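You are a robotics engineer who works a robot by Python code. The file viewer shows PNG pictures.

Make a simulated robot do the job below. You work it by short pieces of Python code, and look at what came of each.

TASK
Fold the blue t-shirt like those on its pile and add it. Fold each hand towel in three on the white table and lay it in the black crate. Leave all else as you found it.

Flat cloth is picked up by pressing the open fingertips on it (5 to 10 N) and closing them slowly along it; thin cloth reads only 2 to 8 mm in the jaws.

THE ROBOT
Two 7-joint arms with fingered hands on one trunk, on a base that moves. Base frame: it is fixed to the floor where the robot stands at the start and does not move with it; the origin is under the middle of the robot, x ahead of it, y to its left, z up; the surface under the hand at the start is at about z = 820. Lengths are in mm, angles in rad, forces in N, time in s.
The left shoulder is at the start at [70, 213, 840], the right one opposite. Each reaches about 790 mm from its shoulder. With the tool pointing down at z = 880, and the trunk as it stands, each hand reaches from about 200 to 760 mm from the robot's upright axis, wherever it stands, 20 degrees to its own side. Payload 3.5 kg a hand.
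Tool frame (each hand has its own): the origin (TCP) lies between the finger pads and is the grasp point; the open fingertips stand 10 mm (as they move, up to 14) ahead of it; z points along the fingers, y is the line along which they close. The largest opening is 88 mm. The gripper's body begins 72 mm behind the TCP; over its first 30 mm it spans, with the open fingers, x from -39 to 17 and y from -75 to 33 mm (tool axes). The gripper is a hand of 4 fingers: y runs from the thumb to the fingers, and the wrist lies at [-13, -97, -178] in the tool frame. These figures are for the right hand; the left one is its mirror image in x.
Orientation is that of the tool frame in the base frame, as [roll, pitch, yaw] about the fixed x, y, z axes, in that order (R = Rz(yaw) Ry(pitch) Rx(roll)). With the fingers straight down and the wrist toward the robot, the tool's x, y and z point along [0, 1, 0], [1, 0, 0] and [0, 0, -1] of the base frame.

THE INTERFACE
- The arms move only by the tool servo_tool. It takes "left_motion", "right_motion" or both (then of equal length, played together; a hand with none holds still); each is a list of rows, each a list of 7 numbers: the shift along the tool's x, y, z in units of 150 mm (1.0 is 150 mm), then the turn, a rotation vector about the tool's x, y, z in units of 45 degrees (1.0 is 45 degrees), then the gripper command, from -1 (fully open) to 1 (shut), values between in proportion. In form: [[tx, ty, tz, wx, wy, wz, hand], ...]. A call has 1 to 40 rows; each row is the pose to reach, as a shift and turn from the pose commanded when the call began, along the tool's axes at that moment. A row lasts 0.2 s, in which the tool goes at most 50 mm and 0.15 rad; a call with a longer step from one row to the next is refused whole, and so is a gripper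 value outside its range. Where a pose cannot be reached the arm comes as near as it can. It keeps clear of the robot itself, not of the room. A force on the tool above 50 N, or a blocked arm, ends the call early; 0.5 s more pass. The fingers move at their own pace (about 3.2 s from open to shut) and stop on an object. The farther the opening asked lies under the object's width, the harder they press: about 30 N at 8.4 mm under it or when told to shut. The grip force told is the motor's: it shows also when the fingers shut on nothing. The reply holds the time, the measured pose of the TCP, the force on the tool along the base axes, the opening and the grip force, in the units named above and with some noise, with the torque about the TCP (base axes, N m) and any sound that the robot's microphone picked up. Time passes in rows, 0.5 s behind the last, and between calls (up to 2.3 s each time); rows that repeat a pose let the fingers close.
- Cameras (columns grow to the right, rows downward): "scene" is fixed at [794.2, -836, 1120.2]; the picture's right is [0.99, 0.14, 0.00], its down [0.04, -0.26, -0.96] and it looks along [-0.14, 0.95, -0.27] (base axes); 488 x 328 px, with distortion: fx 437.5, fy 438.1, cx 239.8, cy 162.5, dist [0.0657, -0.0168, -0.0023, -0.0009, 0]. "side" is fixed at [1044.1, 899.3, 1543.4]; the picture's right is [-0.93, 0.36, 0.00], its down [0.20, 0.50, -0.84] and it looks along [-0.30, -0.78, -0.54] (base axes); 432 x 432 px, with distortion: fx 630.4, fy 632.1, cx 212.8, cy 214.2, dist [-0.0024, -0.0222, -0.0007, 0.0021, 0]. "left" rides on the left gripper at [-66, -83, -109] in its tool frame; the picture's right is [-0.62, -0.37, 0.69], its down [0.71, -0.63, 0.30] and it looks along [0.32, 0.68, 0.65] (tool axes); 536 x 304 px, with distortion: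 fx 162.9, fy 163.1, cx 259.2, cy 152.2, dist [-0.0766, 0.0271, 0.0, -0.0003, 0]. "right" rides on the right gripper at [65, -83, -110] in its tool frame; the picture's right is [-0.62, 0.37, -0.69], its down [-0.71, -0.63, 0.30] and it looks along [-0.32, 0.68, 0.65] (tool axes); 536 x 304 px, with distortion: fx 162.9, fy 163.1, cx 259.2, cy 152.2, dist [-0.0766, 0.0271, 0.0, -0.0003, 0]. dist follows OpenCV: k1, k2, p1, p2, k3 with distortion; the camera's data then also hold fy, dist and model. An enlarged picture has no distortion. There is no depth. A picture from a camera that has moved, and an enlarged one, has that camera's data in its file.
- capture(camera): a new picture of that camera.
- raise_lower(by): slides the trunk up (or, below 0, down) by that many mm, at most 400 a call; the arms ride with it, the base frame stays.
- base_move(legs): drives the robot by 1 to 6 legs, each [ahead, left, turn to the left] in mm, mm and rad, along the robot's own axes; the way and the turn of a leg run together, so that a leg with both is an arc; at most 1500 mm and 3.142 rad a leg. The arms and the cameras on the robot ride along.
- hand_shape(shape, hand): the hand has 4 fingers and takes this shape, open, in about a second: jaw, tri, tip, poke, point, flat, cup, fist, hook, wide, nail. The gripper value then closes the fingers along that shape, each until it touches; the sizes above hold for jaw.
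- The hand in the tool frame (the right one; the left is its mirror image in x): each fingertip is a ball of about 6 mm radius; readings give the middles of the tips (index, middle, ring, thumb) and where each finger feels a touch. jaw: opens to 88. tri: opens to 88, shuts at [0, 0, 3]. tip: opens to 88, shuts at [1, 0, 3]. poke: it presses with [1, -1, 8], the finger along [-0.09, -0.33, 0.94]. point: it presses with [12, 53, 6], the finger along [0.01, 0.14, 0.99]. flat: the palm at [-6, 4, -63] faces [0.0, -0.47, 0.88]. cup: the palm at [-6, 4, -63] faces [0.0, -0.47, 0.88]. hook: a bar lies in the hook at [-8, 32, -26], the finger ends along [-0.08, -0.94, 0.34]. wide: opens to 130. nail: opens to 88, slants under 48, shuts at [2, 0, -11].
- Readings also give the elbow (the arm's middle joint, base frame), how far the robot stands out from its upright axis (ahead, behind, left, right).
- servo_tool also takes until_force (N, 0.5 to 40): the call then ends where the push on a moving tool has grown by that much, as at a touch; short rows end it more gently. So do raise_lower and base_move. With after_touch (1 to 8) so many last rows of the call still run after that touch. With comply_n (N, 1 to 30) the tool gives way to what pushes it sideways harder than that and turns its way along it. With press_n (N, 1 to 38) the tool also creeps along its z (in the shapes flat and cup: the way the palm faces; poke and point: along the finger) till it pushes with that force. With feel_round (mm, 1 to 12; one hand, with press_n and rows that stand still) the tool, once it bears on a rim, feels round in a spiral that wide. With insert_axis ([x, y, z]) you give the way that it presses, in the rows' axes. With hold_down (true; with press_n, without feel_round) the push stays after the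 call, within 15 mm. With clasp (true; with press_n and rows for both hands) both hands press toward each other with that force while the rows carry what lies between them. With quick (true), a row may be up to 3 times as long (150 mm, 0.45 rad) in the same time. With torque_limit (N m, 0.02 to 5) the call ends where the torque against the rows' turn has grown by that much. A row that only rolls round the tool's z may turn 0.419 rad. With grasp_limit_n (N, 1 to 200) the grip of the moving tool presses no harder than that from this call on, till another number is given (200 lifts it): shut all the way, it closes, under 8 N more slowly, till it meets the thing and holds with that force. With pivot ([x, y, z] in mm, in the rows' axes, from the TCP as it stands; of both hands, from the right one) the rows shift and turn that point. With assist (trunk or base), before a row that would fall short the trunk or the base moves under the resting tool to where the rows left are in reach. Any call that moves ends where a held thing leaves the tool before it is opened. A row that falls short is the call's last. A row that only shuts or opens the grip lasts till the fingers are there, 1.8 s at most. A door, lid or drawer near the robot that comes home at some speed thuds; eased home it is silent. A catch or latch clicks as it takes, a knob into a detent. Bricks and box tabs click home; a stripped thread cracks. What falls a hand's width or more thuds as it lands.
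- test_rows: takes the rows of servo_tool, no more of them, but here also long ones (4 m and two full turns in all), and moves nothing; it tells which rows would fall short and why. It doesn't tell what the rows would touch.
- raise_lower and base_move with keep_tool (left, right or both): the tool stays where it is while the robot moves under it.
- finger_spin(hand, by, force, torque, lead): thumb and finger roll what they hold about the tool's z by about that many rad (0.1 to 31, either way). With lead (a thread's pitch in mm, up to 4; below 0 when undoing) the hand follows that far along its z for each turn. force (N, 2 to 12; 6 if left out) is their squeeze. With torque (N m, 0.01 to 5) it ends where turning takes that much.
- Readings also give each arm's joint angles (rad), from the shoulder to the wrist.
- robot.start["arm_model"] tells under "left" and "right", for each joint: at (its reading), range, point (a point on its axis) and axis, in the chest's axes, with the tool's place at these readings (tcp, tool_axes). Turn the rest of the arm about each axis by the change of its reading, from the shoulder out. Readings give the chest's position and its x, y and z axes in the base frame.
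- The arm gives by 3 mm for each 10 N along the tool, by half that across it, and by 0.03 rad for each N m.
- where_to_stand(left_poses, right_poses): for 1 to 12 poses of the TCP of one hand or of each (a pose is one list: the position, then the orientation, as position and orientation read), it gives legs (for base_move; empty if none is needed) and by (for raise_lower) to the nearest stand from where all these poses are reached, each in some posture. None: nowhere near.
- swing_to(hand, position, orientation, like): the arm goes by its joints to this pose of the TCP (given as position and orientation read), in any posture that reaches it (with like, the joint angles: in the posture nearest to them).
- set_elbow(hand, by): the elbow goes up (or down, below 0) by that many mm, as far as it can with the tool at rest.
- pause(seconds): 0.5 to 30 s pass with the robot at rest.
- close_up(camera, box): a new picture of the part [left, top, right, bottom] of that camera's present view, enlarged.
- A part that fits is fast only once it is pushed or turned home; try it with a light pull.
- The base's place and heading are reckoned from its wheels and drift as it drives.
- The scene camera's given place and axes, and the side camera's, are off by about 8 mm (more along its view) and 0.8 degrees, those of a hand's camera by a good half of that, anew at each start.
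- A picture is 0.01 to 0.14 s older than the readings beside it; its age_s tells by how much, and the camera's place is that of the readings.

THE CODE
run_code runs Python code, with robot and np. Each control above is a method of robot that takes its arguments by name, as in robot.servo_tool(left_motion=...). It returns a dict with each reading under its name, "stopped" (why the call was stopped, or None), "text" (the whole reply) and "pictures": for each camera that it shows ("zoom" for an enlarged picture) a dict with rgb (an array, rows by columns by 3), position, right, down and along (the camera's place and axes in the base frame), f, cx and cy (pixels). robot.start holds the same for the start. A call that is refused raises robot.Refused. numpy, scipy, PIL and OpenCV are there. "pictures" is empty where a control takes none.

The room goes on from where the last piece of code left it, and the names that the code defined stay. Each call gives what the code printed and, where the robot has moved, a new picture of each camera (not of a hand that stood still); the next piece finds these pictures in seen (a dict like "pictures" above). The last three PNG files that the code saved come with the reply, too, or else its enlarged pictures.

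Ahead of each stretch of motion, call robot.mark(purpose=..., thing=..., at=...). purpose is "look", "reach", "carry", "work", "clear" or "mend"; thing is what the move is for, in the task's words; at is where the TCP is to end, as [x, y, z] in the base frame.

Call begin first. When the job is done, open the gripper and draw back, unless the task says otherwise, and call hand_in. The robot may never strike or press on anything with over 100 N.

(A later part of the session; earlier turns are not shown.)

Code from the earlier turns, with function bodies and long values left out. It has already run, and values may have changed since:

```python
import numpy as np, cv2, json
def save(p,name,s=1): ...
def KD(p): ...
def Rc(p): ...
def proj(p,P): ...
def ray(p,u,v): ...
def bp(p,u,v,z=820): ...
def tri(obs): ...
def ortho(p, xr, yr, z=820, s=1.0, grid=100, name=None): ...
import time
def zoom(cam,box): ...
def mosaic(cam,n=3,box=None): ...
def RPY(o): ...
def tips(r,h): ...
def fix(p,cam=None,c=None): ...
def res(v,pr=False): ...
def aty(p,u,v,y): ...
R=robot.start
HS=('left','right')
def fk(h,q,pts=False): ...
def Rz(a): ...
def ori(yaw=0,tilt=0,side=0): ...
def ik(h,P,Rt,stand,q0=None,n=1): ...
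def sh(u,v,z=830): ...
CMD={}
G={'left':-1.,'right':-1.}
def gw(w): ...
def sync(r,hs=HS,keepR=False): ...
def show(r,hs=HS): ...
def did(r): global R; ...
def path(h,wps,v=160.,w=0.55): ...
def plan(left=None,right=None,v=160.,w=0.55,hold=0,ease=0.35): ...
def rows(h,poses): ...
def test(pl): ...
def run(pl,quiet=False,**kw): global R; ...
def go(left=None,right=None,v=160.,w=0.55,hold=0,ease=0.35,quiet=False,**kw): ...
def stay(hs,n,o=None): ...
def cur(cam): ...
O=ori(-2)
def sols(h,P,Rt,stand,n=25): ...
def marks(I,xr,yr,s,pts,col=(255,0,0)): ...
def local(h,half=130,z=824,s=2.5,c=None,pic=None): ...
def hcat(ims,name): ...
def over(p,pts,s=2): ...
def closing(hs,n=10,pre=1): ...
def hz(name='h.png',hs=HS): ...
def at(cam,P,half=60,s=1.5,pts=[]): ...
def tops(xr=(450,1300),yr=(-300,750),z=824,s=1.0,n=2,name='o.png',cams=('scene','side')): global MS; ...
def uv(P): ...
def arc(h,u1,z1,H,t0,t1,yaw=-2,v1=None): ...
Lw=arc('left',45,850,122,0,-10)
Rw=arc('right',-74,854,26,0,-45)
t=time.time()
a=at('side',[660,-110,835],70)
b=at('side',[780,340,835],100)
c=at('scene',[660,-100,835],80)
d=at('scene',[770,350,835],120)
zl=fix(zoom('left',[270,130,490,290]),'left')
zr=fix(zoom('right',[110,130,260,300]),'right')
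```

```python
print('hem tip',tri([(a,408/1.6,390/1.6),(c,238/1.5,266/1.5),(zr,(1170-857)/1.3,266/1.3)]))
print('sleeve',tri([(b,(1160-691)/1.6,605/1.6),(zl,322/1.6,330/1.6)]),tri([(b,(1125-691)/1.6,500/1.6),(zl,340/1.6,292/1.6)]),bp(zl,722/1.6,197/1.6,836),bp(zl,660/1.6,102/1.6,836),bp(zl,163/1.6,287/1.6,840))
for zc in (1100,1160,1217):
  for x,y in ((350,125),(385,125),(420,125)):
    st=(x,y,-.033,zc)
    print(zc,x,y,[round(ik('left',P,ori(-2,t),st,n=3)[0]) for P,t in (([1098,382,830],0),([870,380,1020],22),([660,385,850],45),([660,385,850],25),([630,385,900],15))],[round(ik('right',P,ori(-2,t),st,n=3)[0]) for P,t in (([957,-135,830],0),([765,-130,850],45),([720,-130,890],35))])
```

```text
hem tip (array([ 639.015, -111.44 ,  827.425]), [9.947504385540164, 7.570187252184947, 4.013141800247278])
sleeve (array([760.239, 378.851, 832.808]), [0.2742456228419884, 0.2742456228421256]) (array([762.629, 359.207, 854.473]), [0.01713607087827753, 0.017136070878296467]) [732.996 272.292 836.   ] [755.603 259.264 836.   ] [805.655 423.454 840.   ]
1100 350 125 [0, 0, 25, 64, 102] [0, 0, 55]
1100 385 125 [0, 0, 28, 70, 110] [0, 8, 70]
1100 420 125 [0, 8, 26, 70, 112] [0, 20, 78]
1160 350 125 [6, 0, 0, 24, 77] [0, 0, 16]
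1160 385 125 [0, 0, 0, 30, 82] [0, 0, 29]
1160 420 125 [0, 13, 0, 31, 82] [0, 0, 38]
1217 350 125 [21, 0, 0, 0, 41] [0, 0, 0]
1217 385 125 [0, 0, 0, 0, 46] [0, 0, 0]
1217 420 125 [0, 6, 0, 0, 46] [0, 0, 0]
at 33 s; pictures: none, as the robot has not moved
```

```python
O10=ori(-2,10); OL=ori(-12,12)
Lw=[([750,378,895],OL,2),([730,376,860],OL,2),([736,374,843],OL,2),([790,362,842],OL,2),([838,352,841],OL,2),([850,355,885],OL,2)]
Rw=[([640,-106,895],O10,2),([614,-105,862],O10,2),([619,-105,844],O10,2),([665,-107,842],O10,2),([715,-109,841],O10,2),([725,-112,885],O10,2)]
pl=plan(Lw,Rw,v=85); r=test(pl)
if 'every row' in r['text']:
    robot.mark(purpose='mend',thing='blue t-shirt',at=[850,355,885])
    t=time.time(); run(pl); print(time.time()-t)
    a=at('side',[660,-110,835],90); b=at('side',[780,340,835],120); c=at('scene',[660,-100,835],100); d=at('scene',[790,350,835],140)
    hcat([over(a,[],1.6),over(b,[],1.6)],'h.png'); hcat([over(c,[],1.5),over(d,[],1.5)],'h2.png')
```

```text
18 rows: every row is in reach
left fingertips at the last pose, as now bent (base frame): [[871.0, 346.0, 886.0], [874.0, 359.0, 886.0], [876.0, 373.0, 889.0], [826.0, 360.0, 877.0]]
right fingertips at the last pose, as now bent (base frame): [[747.0, -108.0, 884.0], [746.0, -122.0, 884.0], [745.0, -136.0, 887.0], [701.0, -112.0, 877.0]]
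t 37.8 stop None base [100.0, 125.1, -0.033] chest z 1216.9
  left [849.1, 355.8, 884.3] F [0.2, 0.1, 0.1] w 3.8 gf 0.1 elb [459.9, 413.9, 1182.8]
  right [723.3, -112.0, 883.2] F [0.1, 0.3, -0.1] w 3.7 gf 0.1 elb [450.0, -77.2, 1298.1]
   left joints allow a turn about the tool's z of: [0.175, -0.873] | right joints allow a turn about the tool's z of: [1.92, -1.222]
41.14836049079895
at 38 s; pictures: scene, right, left, side, h.png, h2.png
```

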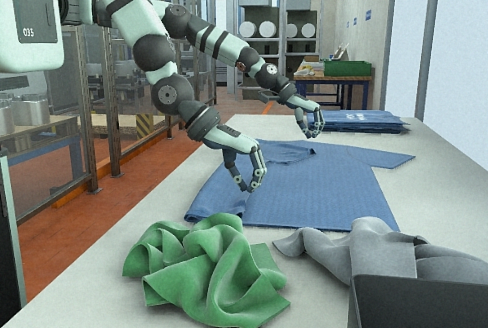

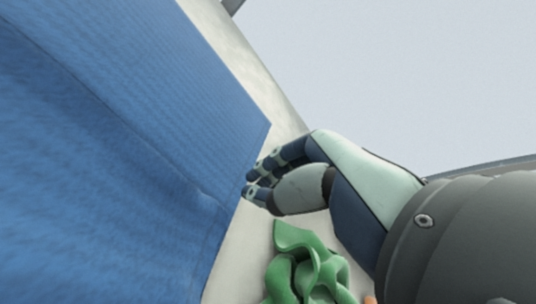

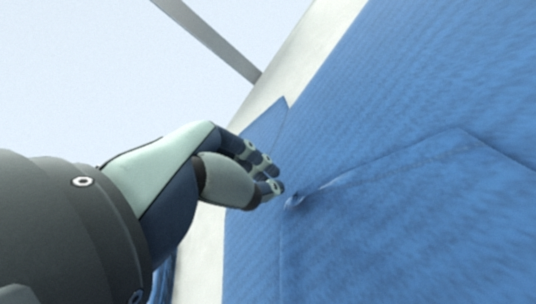

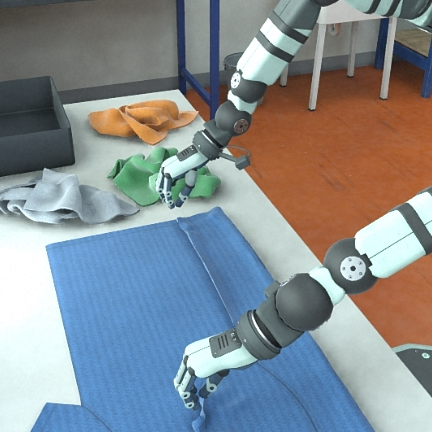

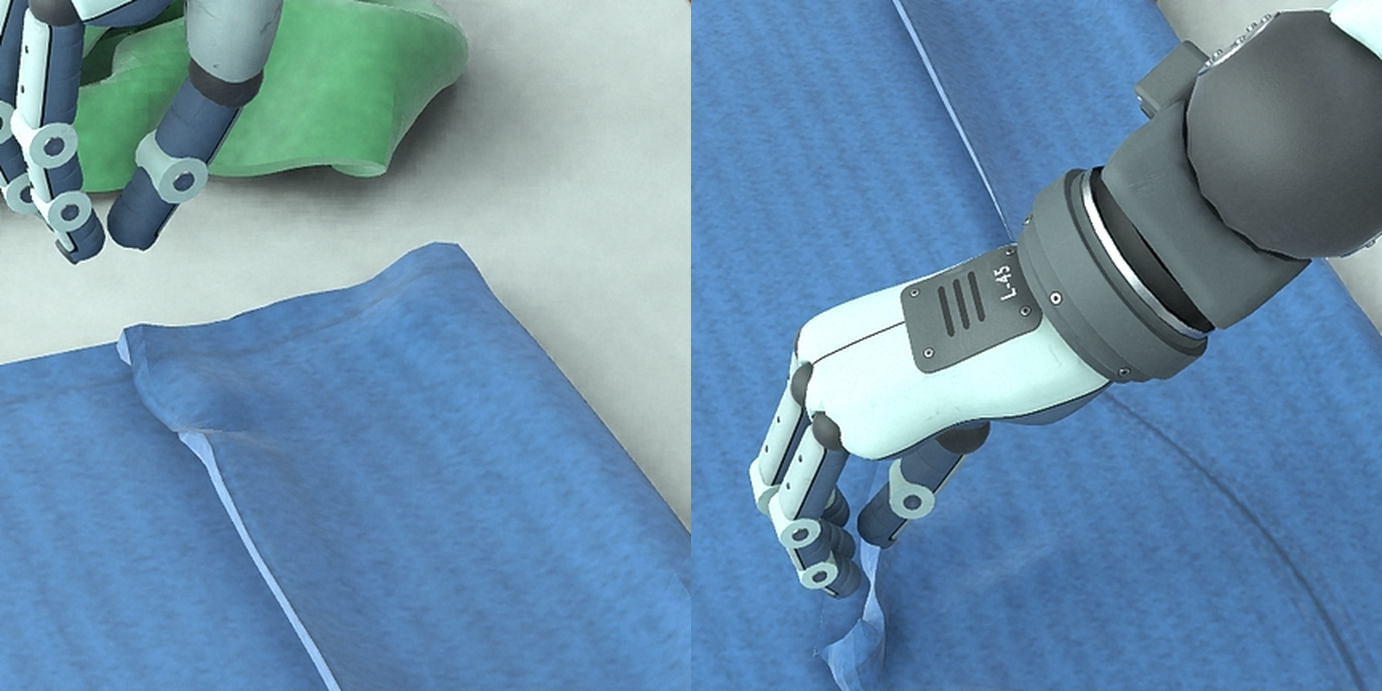

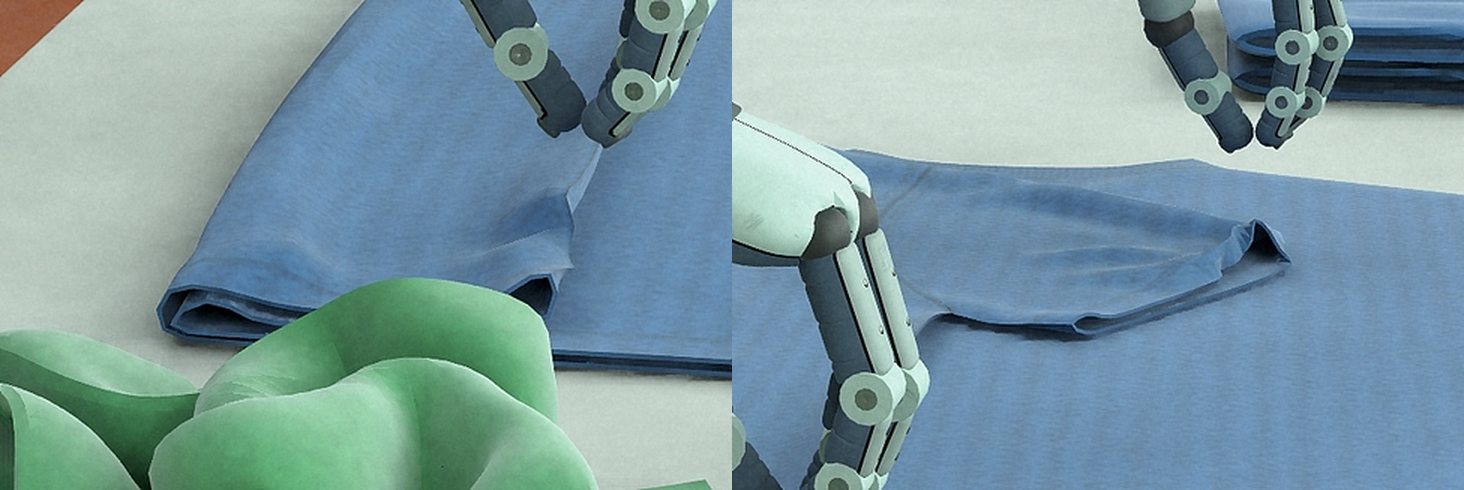

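```python
robot.mark(purpose='reach',thing='blue t-shirt',at=[1130,360,884])
t=time.time(); did(robot.base_move(legs=[[283,15,0]])); print(time.time()-t)
tops(z=826)
hcat([local('left',z=824),local('right',z=824)],'h.png')
```

```text
t 40.4 stop None base [387.2, 127.2, -0.024] chest z 1217.0
  left [1132.3, 367.0, 885.9] F [-0.1, 0.0, 0.2] w 3.8 gf 0.1 elb [744.0, 423.0, 1182.9]
  right [1010.3, -102.0, 884.6] F [0.2, 0.2, -0.2] w 3.7 gf 0.0 elb [737.9, -69.0, 1299.1]
3.233870267868042
at 40 s; pictures: scene, right, left, side, o_scene.png, o_side.png, h.png
```

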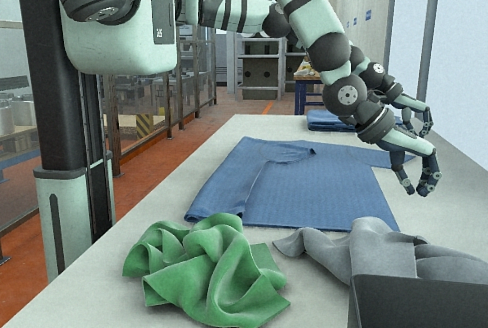

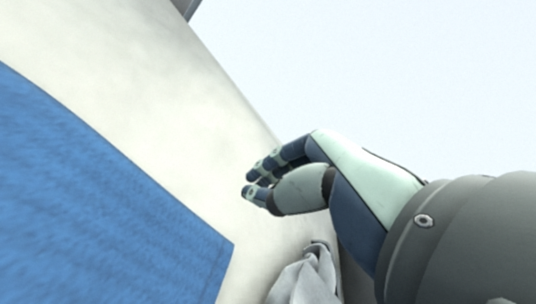

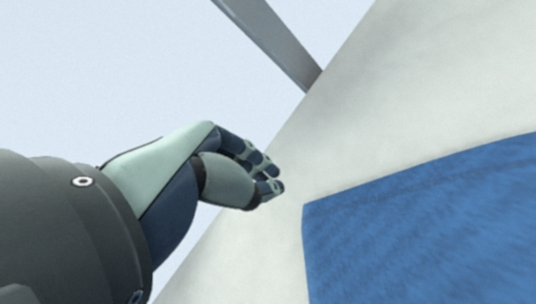

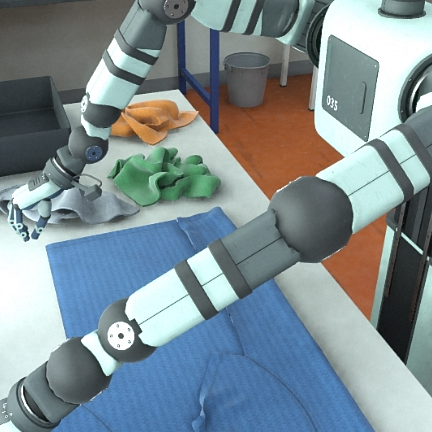

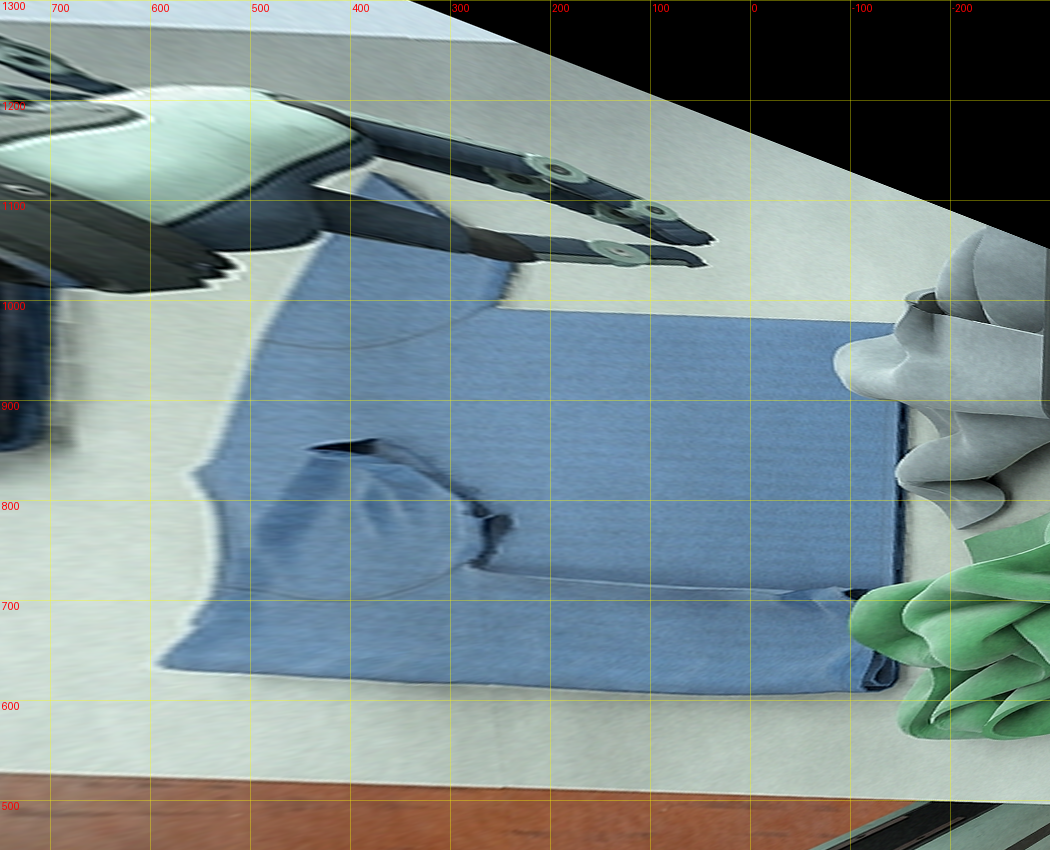

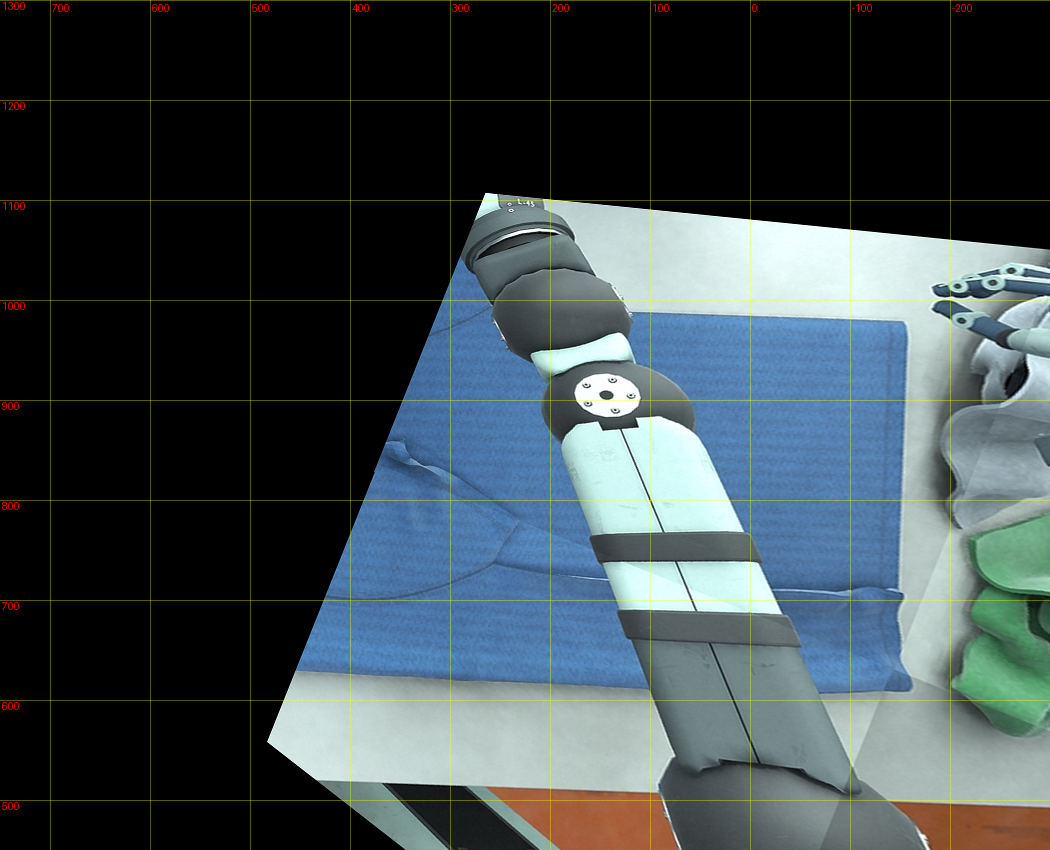

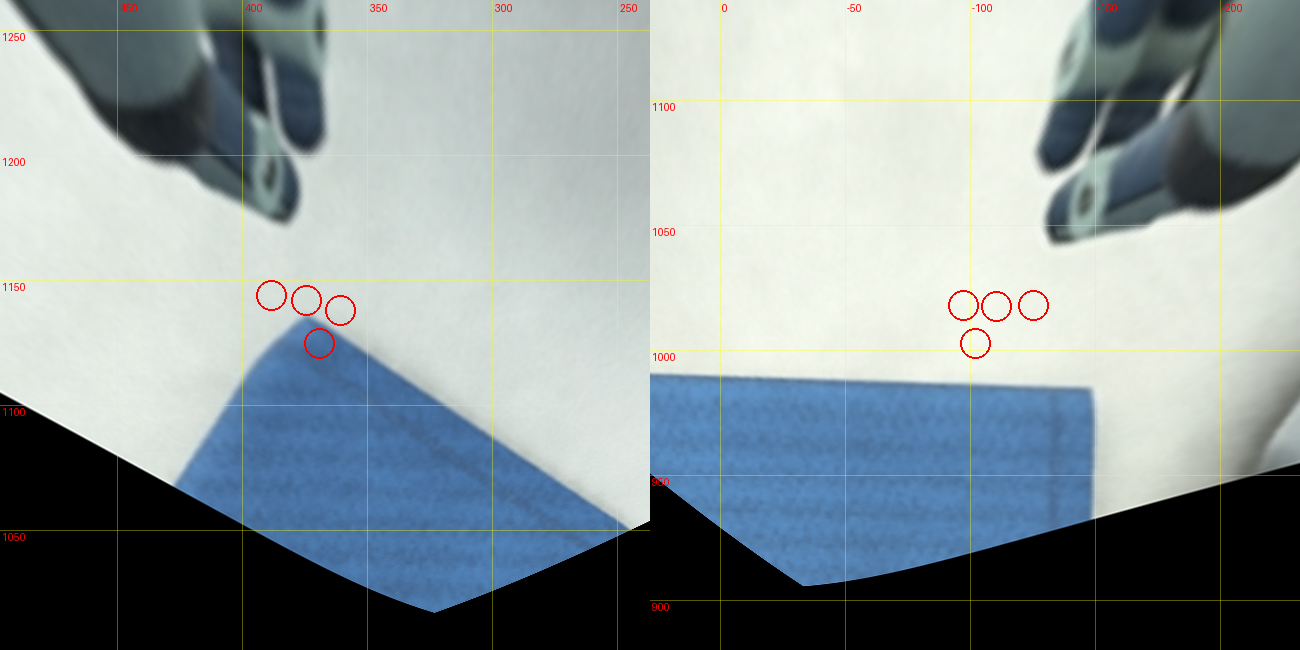

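```python
def pinch(hs,f=7,pre=4,n=8):
    r=run(stay(hs,pre),quiet=True,press_n=f)
    if min(r[h+'_wrist_force'][2] for h in hs)<3.5: r=run(stay(hs,3),quiet=True,press_n=f)
    print('pressed',[(r[h+'_position'],r[h+'_wrist_force']) for h in hs])
    return run(closing(hs,n),press_n=f)
O=ori(-2)
Lw=[([1100,368,860],O,34),([1096,368,836],O,34)]; Rw=[([962,-119,860],O,34),([957,-121,836],O,34)]
pl=plan(Lw,Rw,v=70,hold=1); r=test(pl)
if 'every row' in r['text']:
    robot.mark(purpose='reach',thing='blue t-shirt',at=[1096,368,830])
    t=time.time(); run(pl); pinch(HS); print(time.time()-t)
    hz(); tops(z=826)
```

```text
7 rows: every row is in reach
left fingertips at the last pose, as now bent (base frame): [[1104.0, 363.0, 832.0], [1104.0, 377.0, 832.0], [1105.0, 391.0, 835.0], [1089.0, 368.0, 833.0]]
right fingertips at the last pose, as now bent (base frame): [[966.0, -116.0, 832.0], [965.0, -130.0, 832.0], [966.0, -144.0, 835.0], [950.0, -120.0, 833.0]]
t 42.1 stop None base [387.4, 127.2, -0.024] chest z 1217.0
  left [1097.5, 368.1, 835.4] F [0.1, 0.2, 0.5] w 34.7 gf 0.0 elb [749.0, 399.0, 1170.0]
  right [958.0, -120.8, 835.1] F [0.1, -0.1, 0.4] w 34.1 gf 0.0 elb [742.9, -82.2, 1282.0]
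   left joints allow a turn about the tool's z of: [0.349, -0.524] | right joints allow a turn about the tool's z of: [2.094, -1.222]
pressed [([1097.5, 368.0, 834.5], [0.6, 0.3, 6.2]), ([958.6, -120.9, 829.8], [-0.7, 0.2, 9.4])]
t 46.8 stop stopped in row 7 (left hand): the held thing left the tool; the commanded pose is now the measured one base [387.4, 127.2, -0.024] chest z 1216.8
  left [1098.7, 368.3, 833.2] F [0.3, 0.2, 2.5] w 8.0 gf 19.1 elb [748.8, 395.9, 1166.0]
  right [959.3, -121.0, 828.3] F [-0.6, 0.4, 2.9] w 9.4 gf 25.2 elb [745.0, -83.0, 1275.0]
   left joints allow a turn about the tool's z of: [0.349, -0.524] | right joints allow a turn about the tool's z of: [1.92, -1.222] | stopped in row 7 (left hand): the held thing left the tool; the commanded pose is now the measured one
124.85494947433472
at 47 s; pictures: scene, right, left, side, h.png, o_scene.png, o_side.png
```

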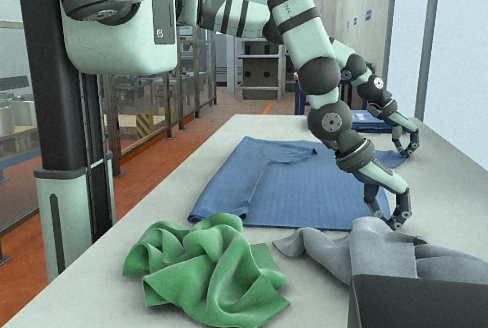

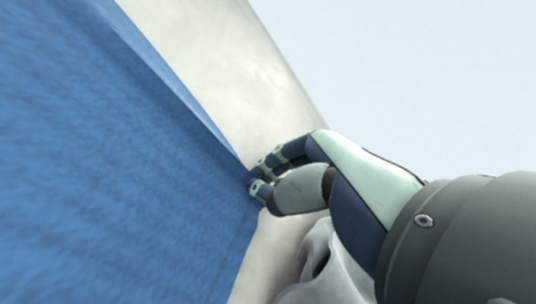

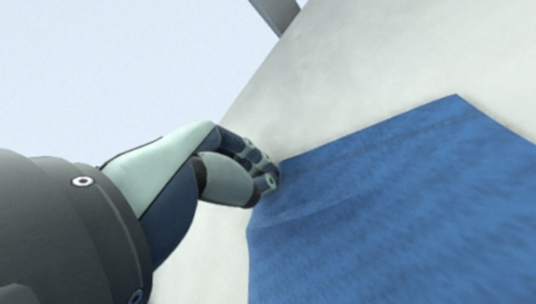

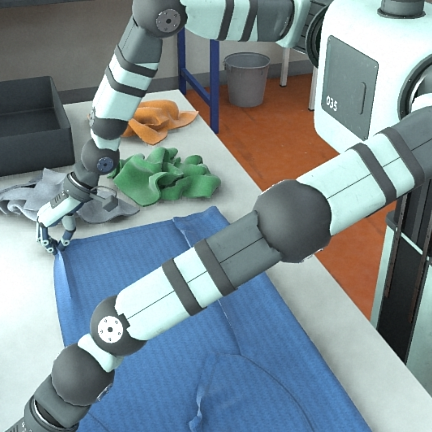

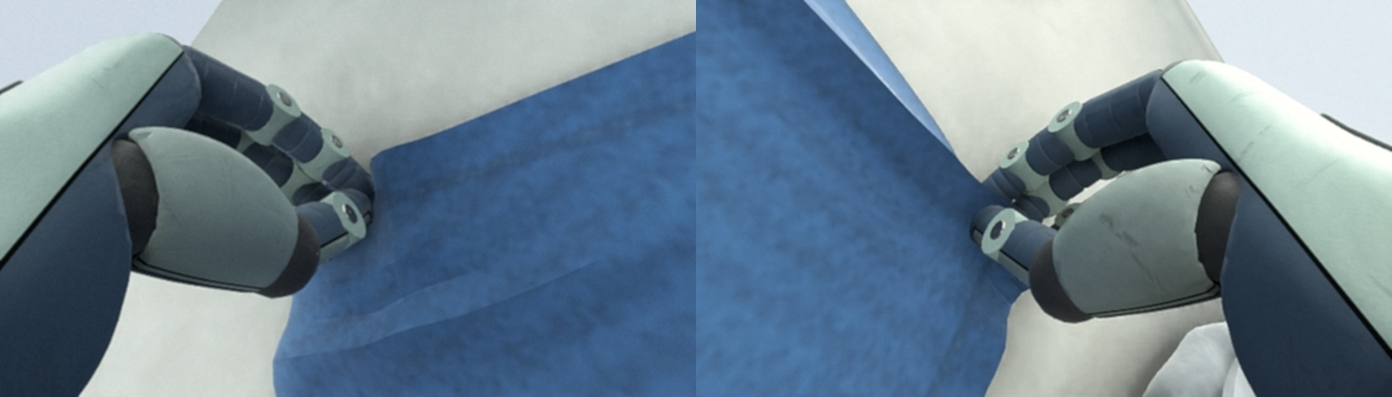

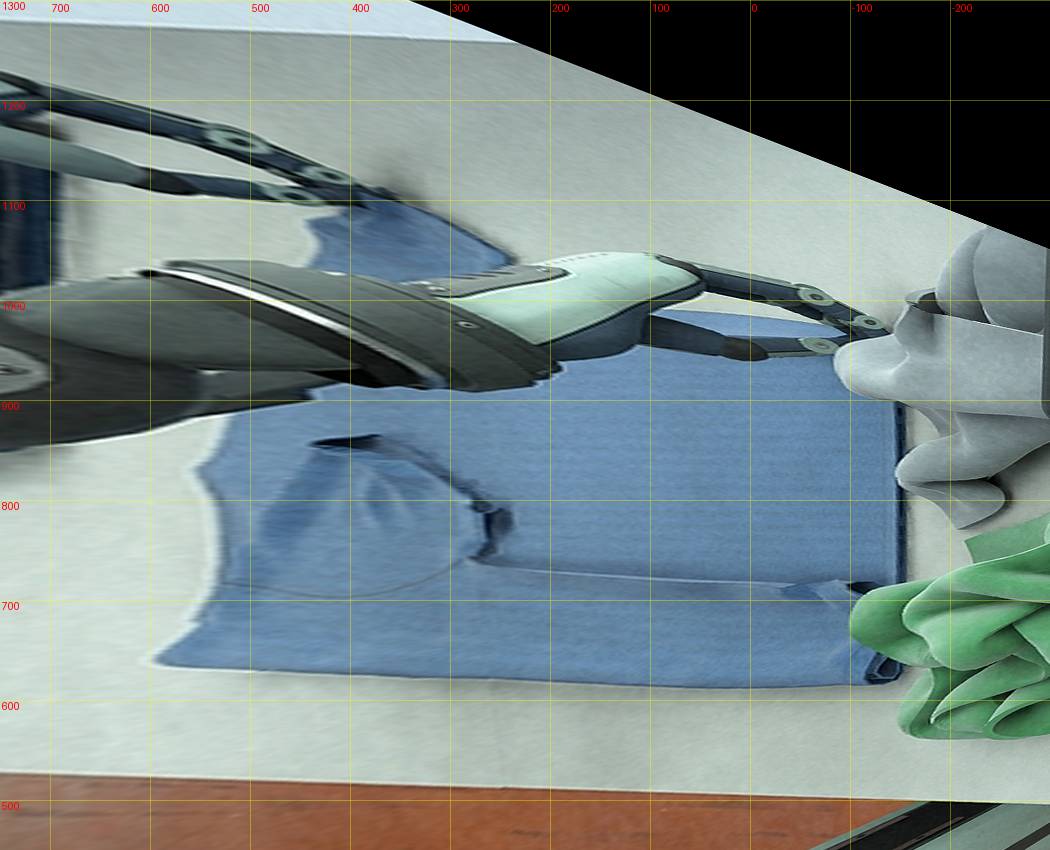

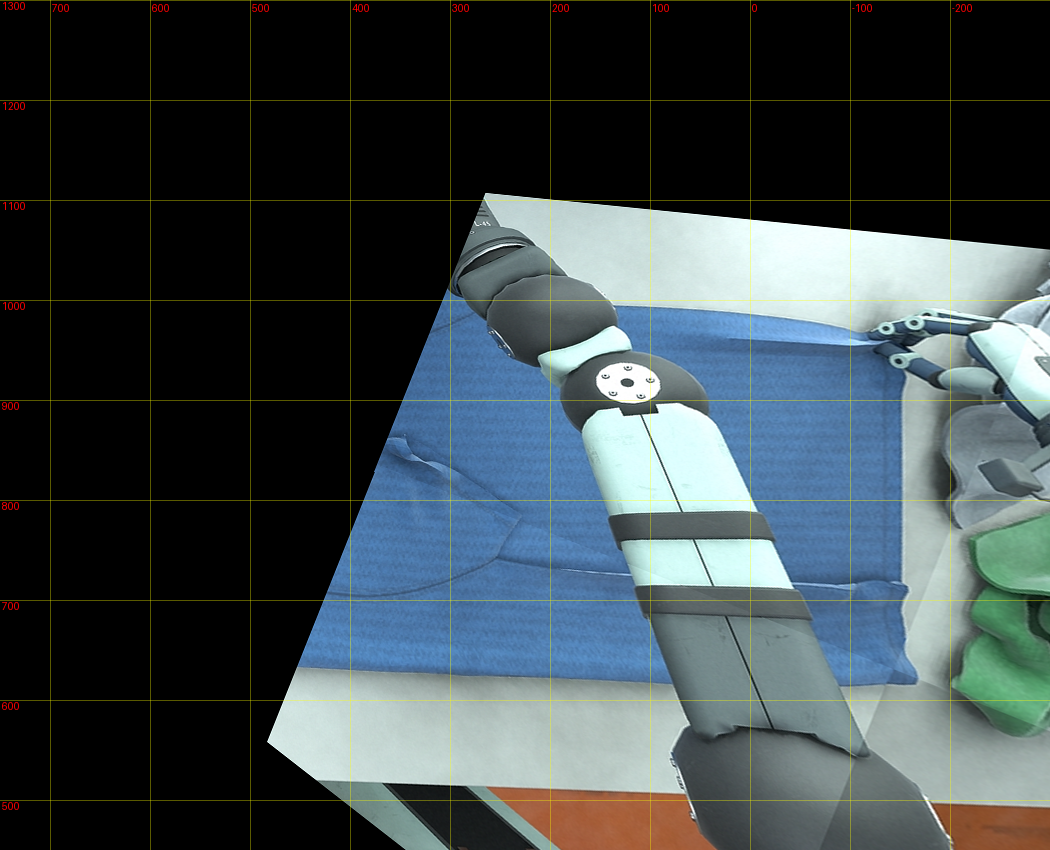

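```python
print(R['text'])
a=at('scene',R['left_position'],60); b=at('side',R['right_position'],50)
zl=fix(zoom('left',[225,140,315,220]),'left'); zr=fix(zoom('right',[215,140,305,220]),'right')
hcat([over(a,[],1.6),over(b,[],1.4)],'h.png'); hcat([over(zl,[],1.4),over(zr,[],1.4)],'h2.png')
```

```text
time_s: 46.8
left_position: [1098.7, 368.3, 833.2]
left_orientation: [3.133, 0.003, 1.541]
left_wrist_force: [0.3, 0.2, 2.5]
left_mean force: [0.42, -0.06, 6.42]
left_moment: [-0.02, 0.0, 0.01]
left_grip_width: 8.0
left_finger_force: 19.1
left_shape: jaw
left_fingertips: [[-5.0, 6.9, 2.2], [8.9, 6.9, 1.7], [22.8, 7.4, 0.0], [-0.3, 0.5, -1.3]]
left_joint angles: [1.47, 0.286, 0.723, 0.639, 0.337, -0.154, -0.759]
left_elbow: [748.8, 395.9, 1166.0]
right_position: [959.3, -121.0, 828.3]
right_orientation: [3.136, 0.0, 1.536]
right_wrist_force: [-0.6, 0.4, 2.9]
right_mean force: [0.32, 0.12, 6.46]
right_moment: [0.0, 0.02, 0.01]
right_grip_width: 9.4
right_finger_force: 25.2
right_shape: jaw
right_fingertips: [[4.2, 10.9, 1.6], [-8.7, 7.9, 0.9], [-22.5, 8.0, -0.8], [0.8, -0.7, -1.2]]
right_joint angles: [1.864, -0.059, -0.206, 1.571, -0.176, 0.36, 0.079]
right_elbow: [745.0, -83.0, 1275.0]
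left joints allow a turn about the tool's z of: [0.349, -0.524]
right joints allow a turn about the tool's z of: [1.92, -1.222]
trunk travel left (down, up): [-780.0, 60.0]
robot x, y, heading: [387.4, 127.2, -0.024]
stands out: [750.0, 260.0, 350.0, 290.0]
chest position: [392.9, 126.4, 1216.8]
chest axes: [[0.9998, -0.0214, -0.0036], [0.0214, 0.9998, -0.0005], [0.0036, 0.0004, 1.0]]
stopped in row 7 (left hand): the held thing left the tool; the commanded pose is now the measured one
at 47 s; pictures: h.png, h2.png
```

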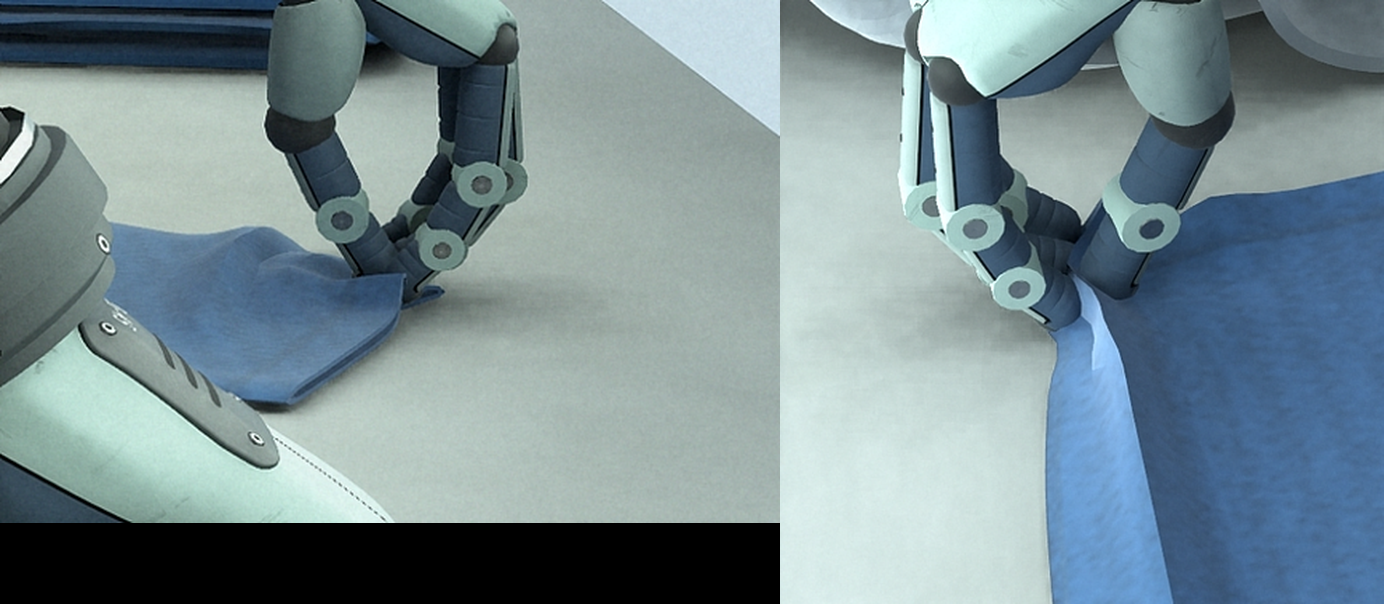

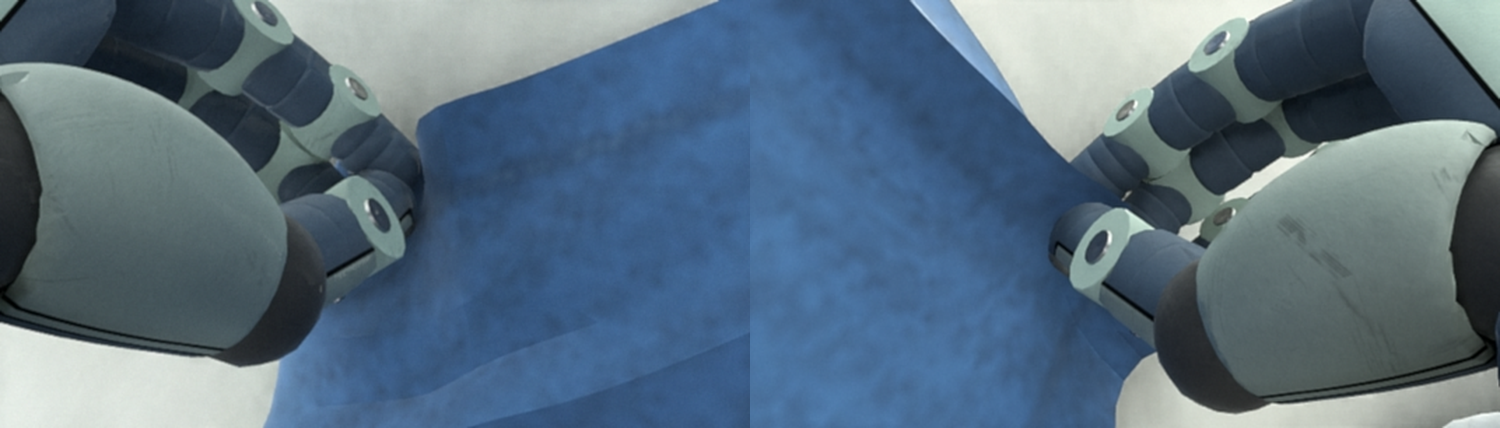

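```python
robot.mark(purpose='mend',thing='blue t-shirt',at=[1068,368,848])
sync(R,keepR=True); G['left']=gw(8)
O1=ori(-2,1.5)
t=time.time()
go([([1097,368,846],O1,46),([1070,366,852],O1,46)],[(None,None,0),(None,None,0)],v=40,hold=2); print(time.time()-t)
a=at('scene',R['left_position'],80)
hcat([local('left',z=824),over(a,[],1.6)],'h.png')
```

```text
t 49.3 stop None base [387.4, 127.2, -0.024] chest z 1216.9
  left [1070.3, 365.7, 850.7] F [0.0, -0.1, 0.1] w 44.8 gf 0.1 elb [742.0, 437.1, 1209.0]
  right [959.7, -121.9, 829.3] F [-0.7, -0.2, 4.9] w 3.2 gf 30.4 elb [744.0, -83.0, 1276.1]
   left joints allow a turn about the tool's z of: [0.873, -0.873] | right joints allow a turn about the tool's z of: [1.92, -1.222]
57.953850746154785
at 49 s; pictures: scene, right, left, side, h.png
```

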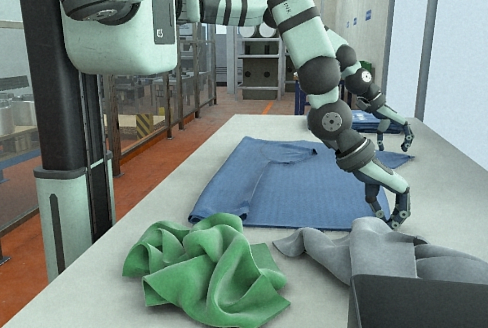

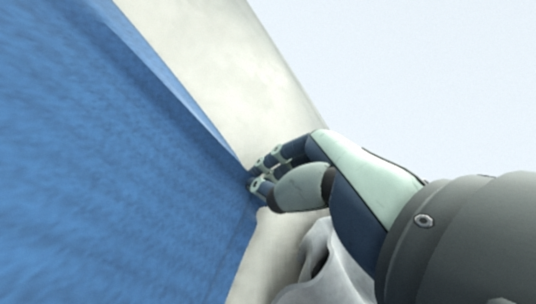

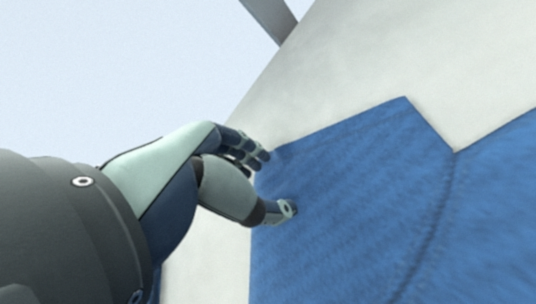

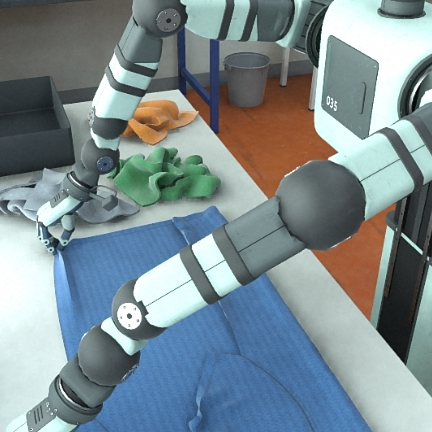

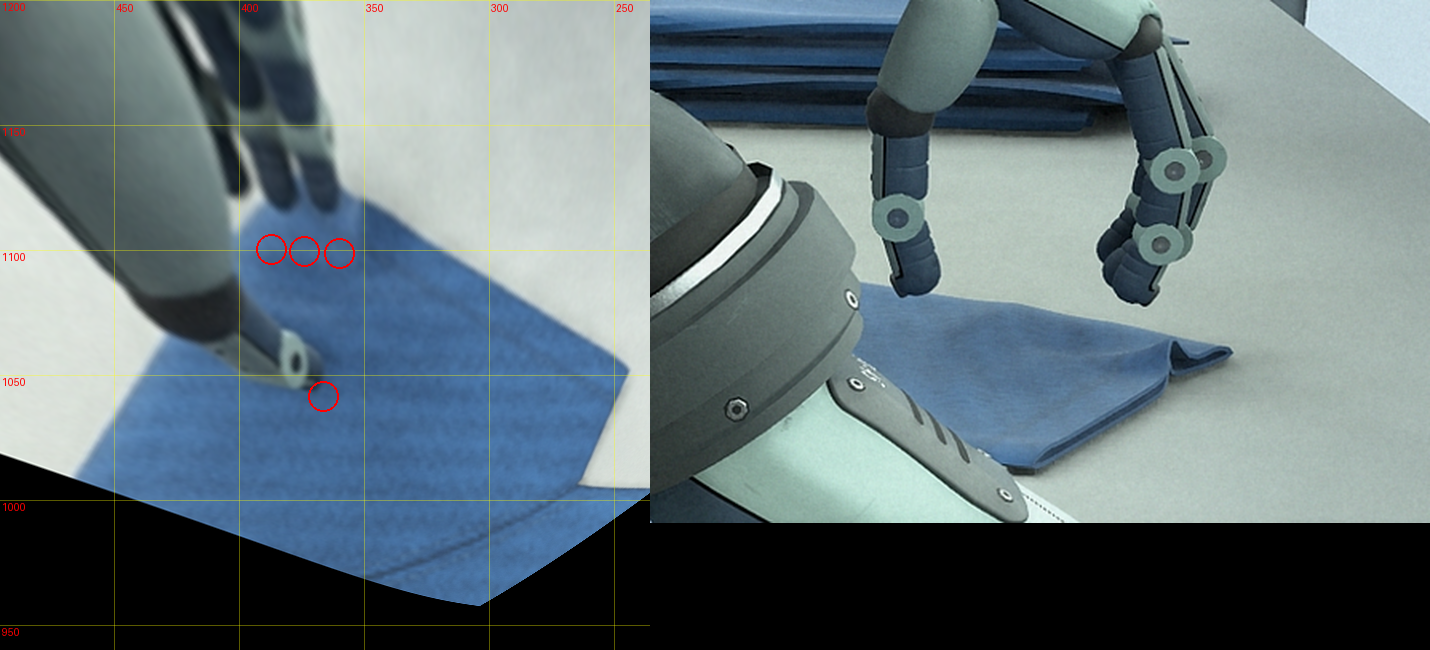

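```python
t=time.time()
go([([1078,368,837],O1,46)],v=40,quiet=True)
pinch(['left'],f=8,pre=4,n=10); print(time.time()-t,R['left_fingertips'])
a=at('scene',R['left_position'],60); zl=fix(zoom('left',[225,140,315,220]),'left')
hcat([over(a,[],1.5),over(zl,[],1.4)],'h.png')
```

```text
pressed [([1079.5, 367.1, 834.1], [0.1, 0.5, 9.5])]
t 57.0 stop stopped in row 13 (left hand): the held thing left the tool; the commanded pose is now the measured one base [387.4, 127.2, -0.024] chest z 1216.9
  left [1081.4, 367.4, 833.6] F [-0.8, 0.3, 5.4] w 0.0 gf 0.1 elb [745.0, 423.1, 1186.9]
   left joints allow a turn about the tool's z of: [0.524, -0.698] | stopped in row 13 (left hand): the held thing left the tool; the commanded pose is now the measured one
195.7950518131256 [[-5.0, 7.1, 3.9], [8.8, 2.7, 2.9], [23.1, -1.5, 1.0], [1.4, 3.2, 1.1]]
at 57 s; pictures: scene, left, side, h.png
```

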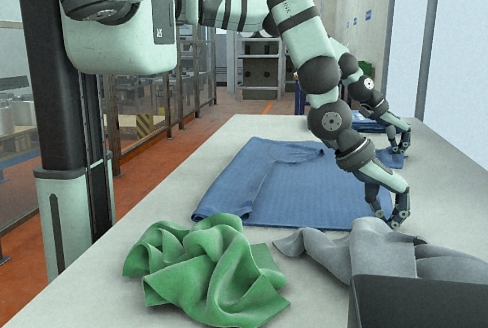

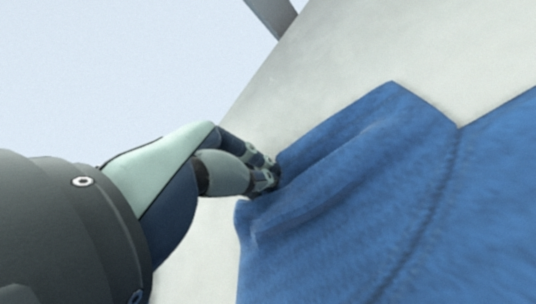

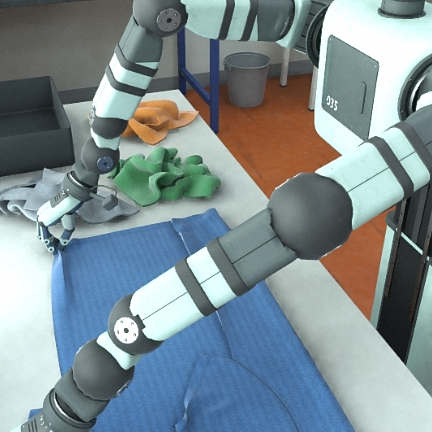

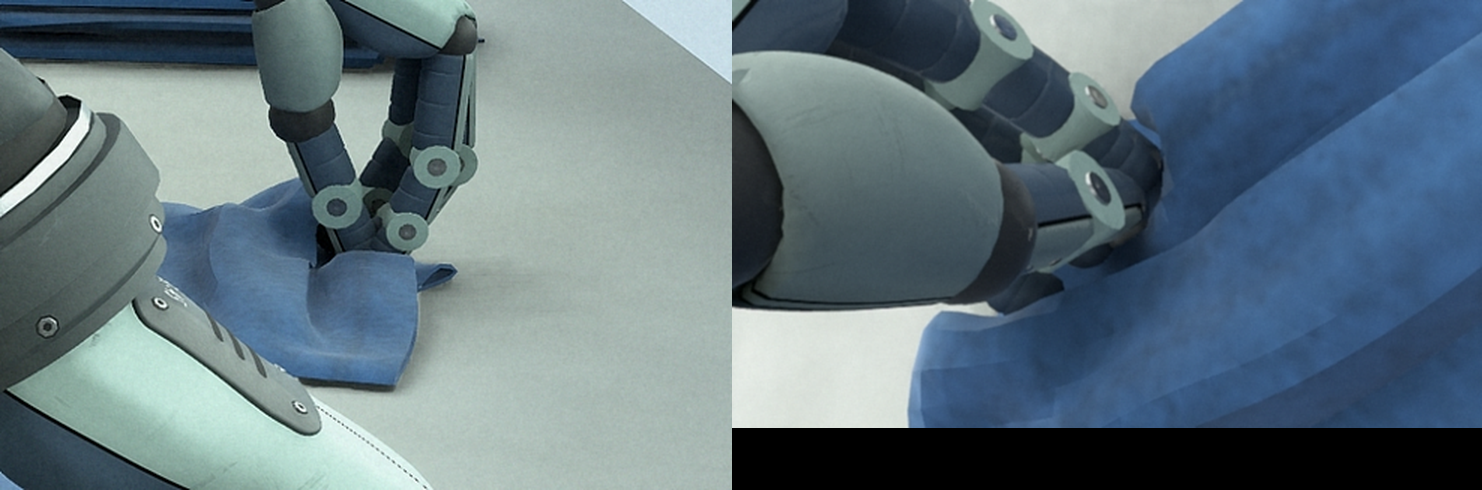

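```python
sync(R,['left'],keepR=True); G['left']=1.
t=time.time()
go([([1081,368,846],O1,54),([1081,368,852],O1,54)],v=30,hold=6); print(time.time()-t)
a=at('scene',R['left_position'],80)
hcat([local('left',z=824),over(a,[],1.6)],'h.png')
```

```text
t 59.5 stop None base [387.4, 127.2, -0.024] chest z 1217.0
  left [1080.4, 367.4, 849.4] F [0.2, 0.2, 0.2] w 54.2 gf 0.2 elb [744.0, 430.0, 1202.0]
   left joints allow a turn about the tool's z of: [0.698, -0.698]
43.18893218040466
at 60 s; pictures: scene, left, side, h.png
```

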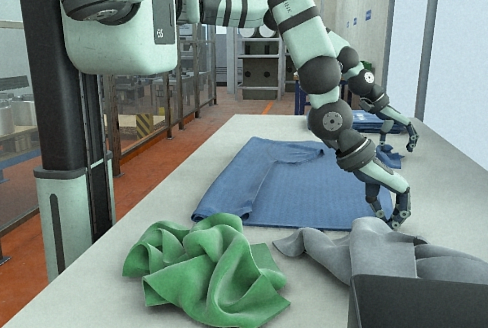

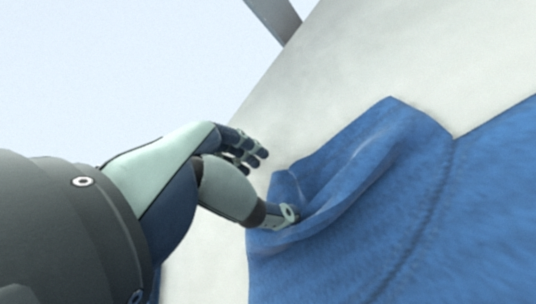

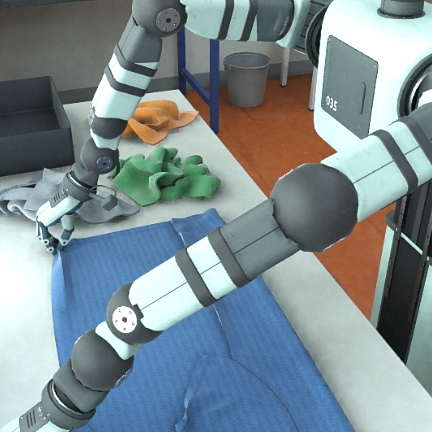

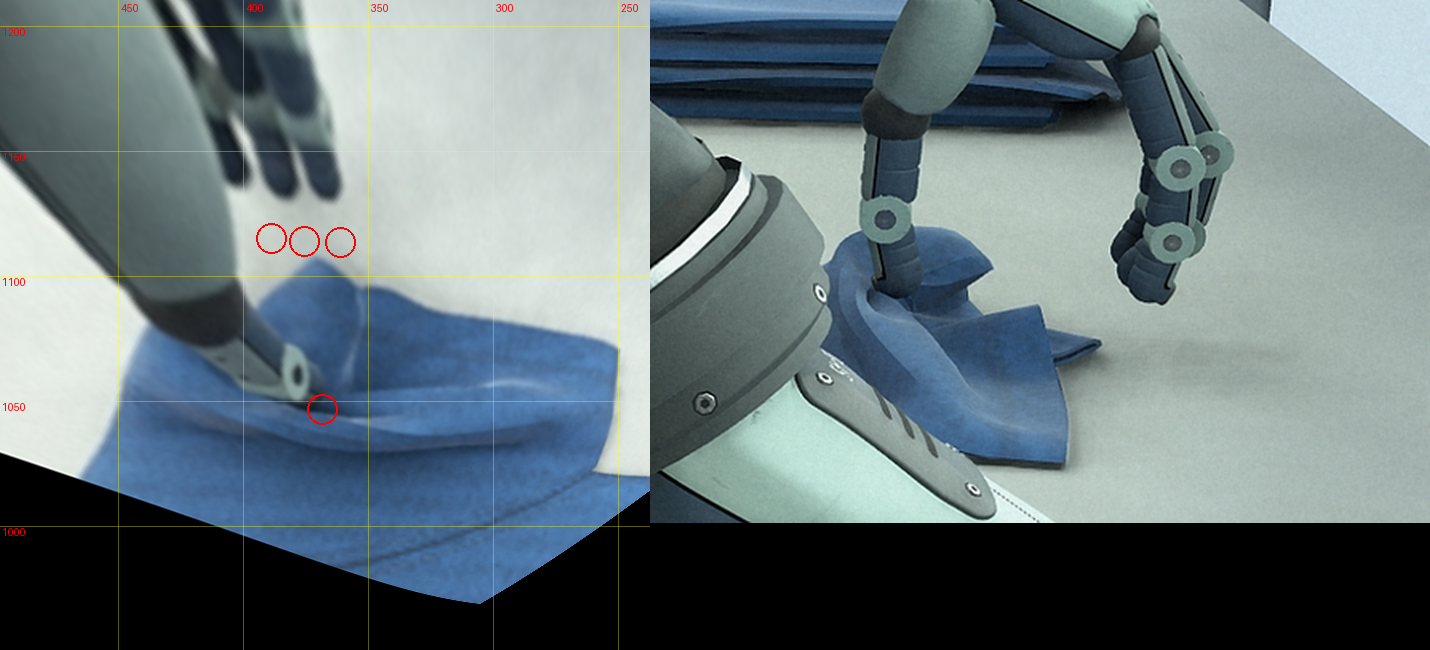

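```python
t=time.time()
O3=ori(-2,2.5)
go([([1076,368,837],O3,54)],v=40,quiet=True)
r=run(stay(['left'],4),press_n=8); 
h='left'; gs=np.linspace(G[h],gw(18),8)[1:]
r=run({h:[(CMD[h][0],CMD[h][1],float(g)) for g in gs]},press_n=8,grasp_limit_n=12); print(time.time()-t,R['left_fingertips'])
a=at('scene',R['left_position'],60); zl=fix(zoom('left',[225,140,315,220]),'left')
hcat([over(a,[],1.5),over(zl,[],1.4)],'h.png')
```

```text
t 61.5 stop None base [387.4, 127.2, -0.024] chest z 1216.9
  left [1076.5, 367.7, 836.0] F [-0.3, 0.3, 8.7] w 53.8 gf 0.1 elb [743.9, 430.1, 1193.9]
   left joints allow a turn about the tool's z of: [0.698, -0.873]
t 65.4 stop None base [387.4, 127.2, -0.024] chest z 1216.8
  left [1076.5, 367.5, 832.1] F [-0.1, -0.6, 5.1] w 15.5 gf 3.0 elb [742.9, 430.0, 1191.0]
   left joints allow a turn about the tool's z of: [0.698, -0.698]
122.56575179100037 [[-4.6, 12.0, 3.3], [8.6, 13.9, 2.3], [22.7, 10.2, -0.1], [-1.2, -4.6, -0.3]]
at 65 s; pictures: scene, left, side, h.png
```

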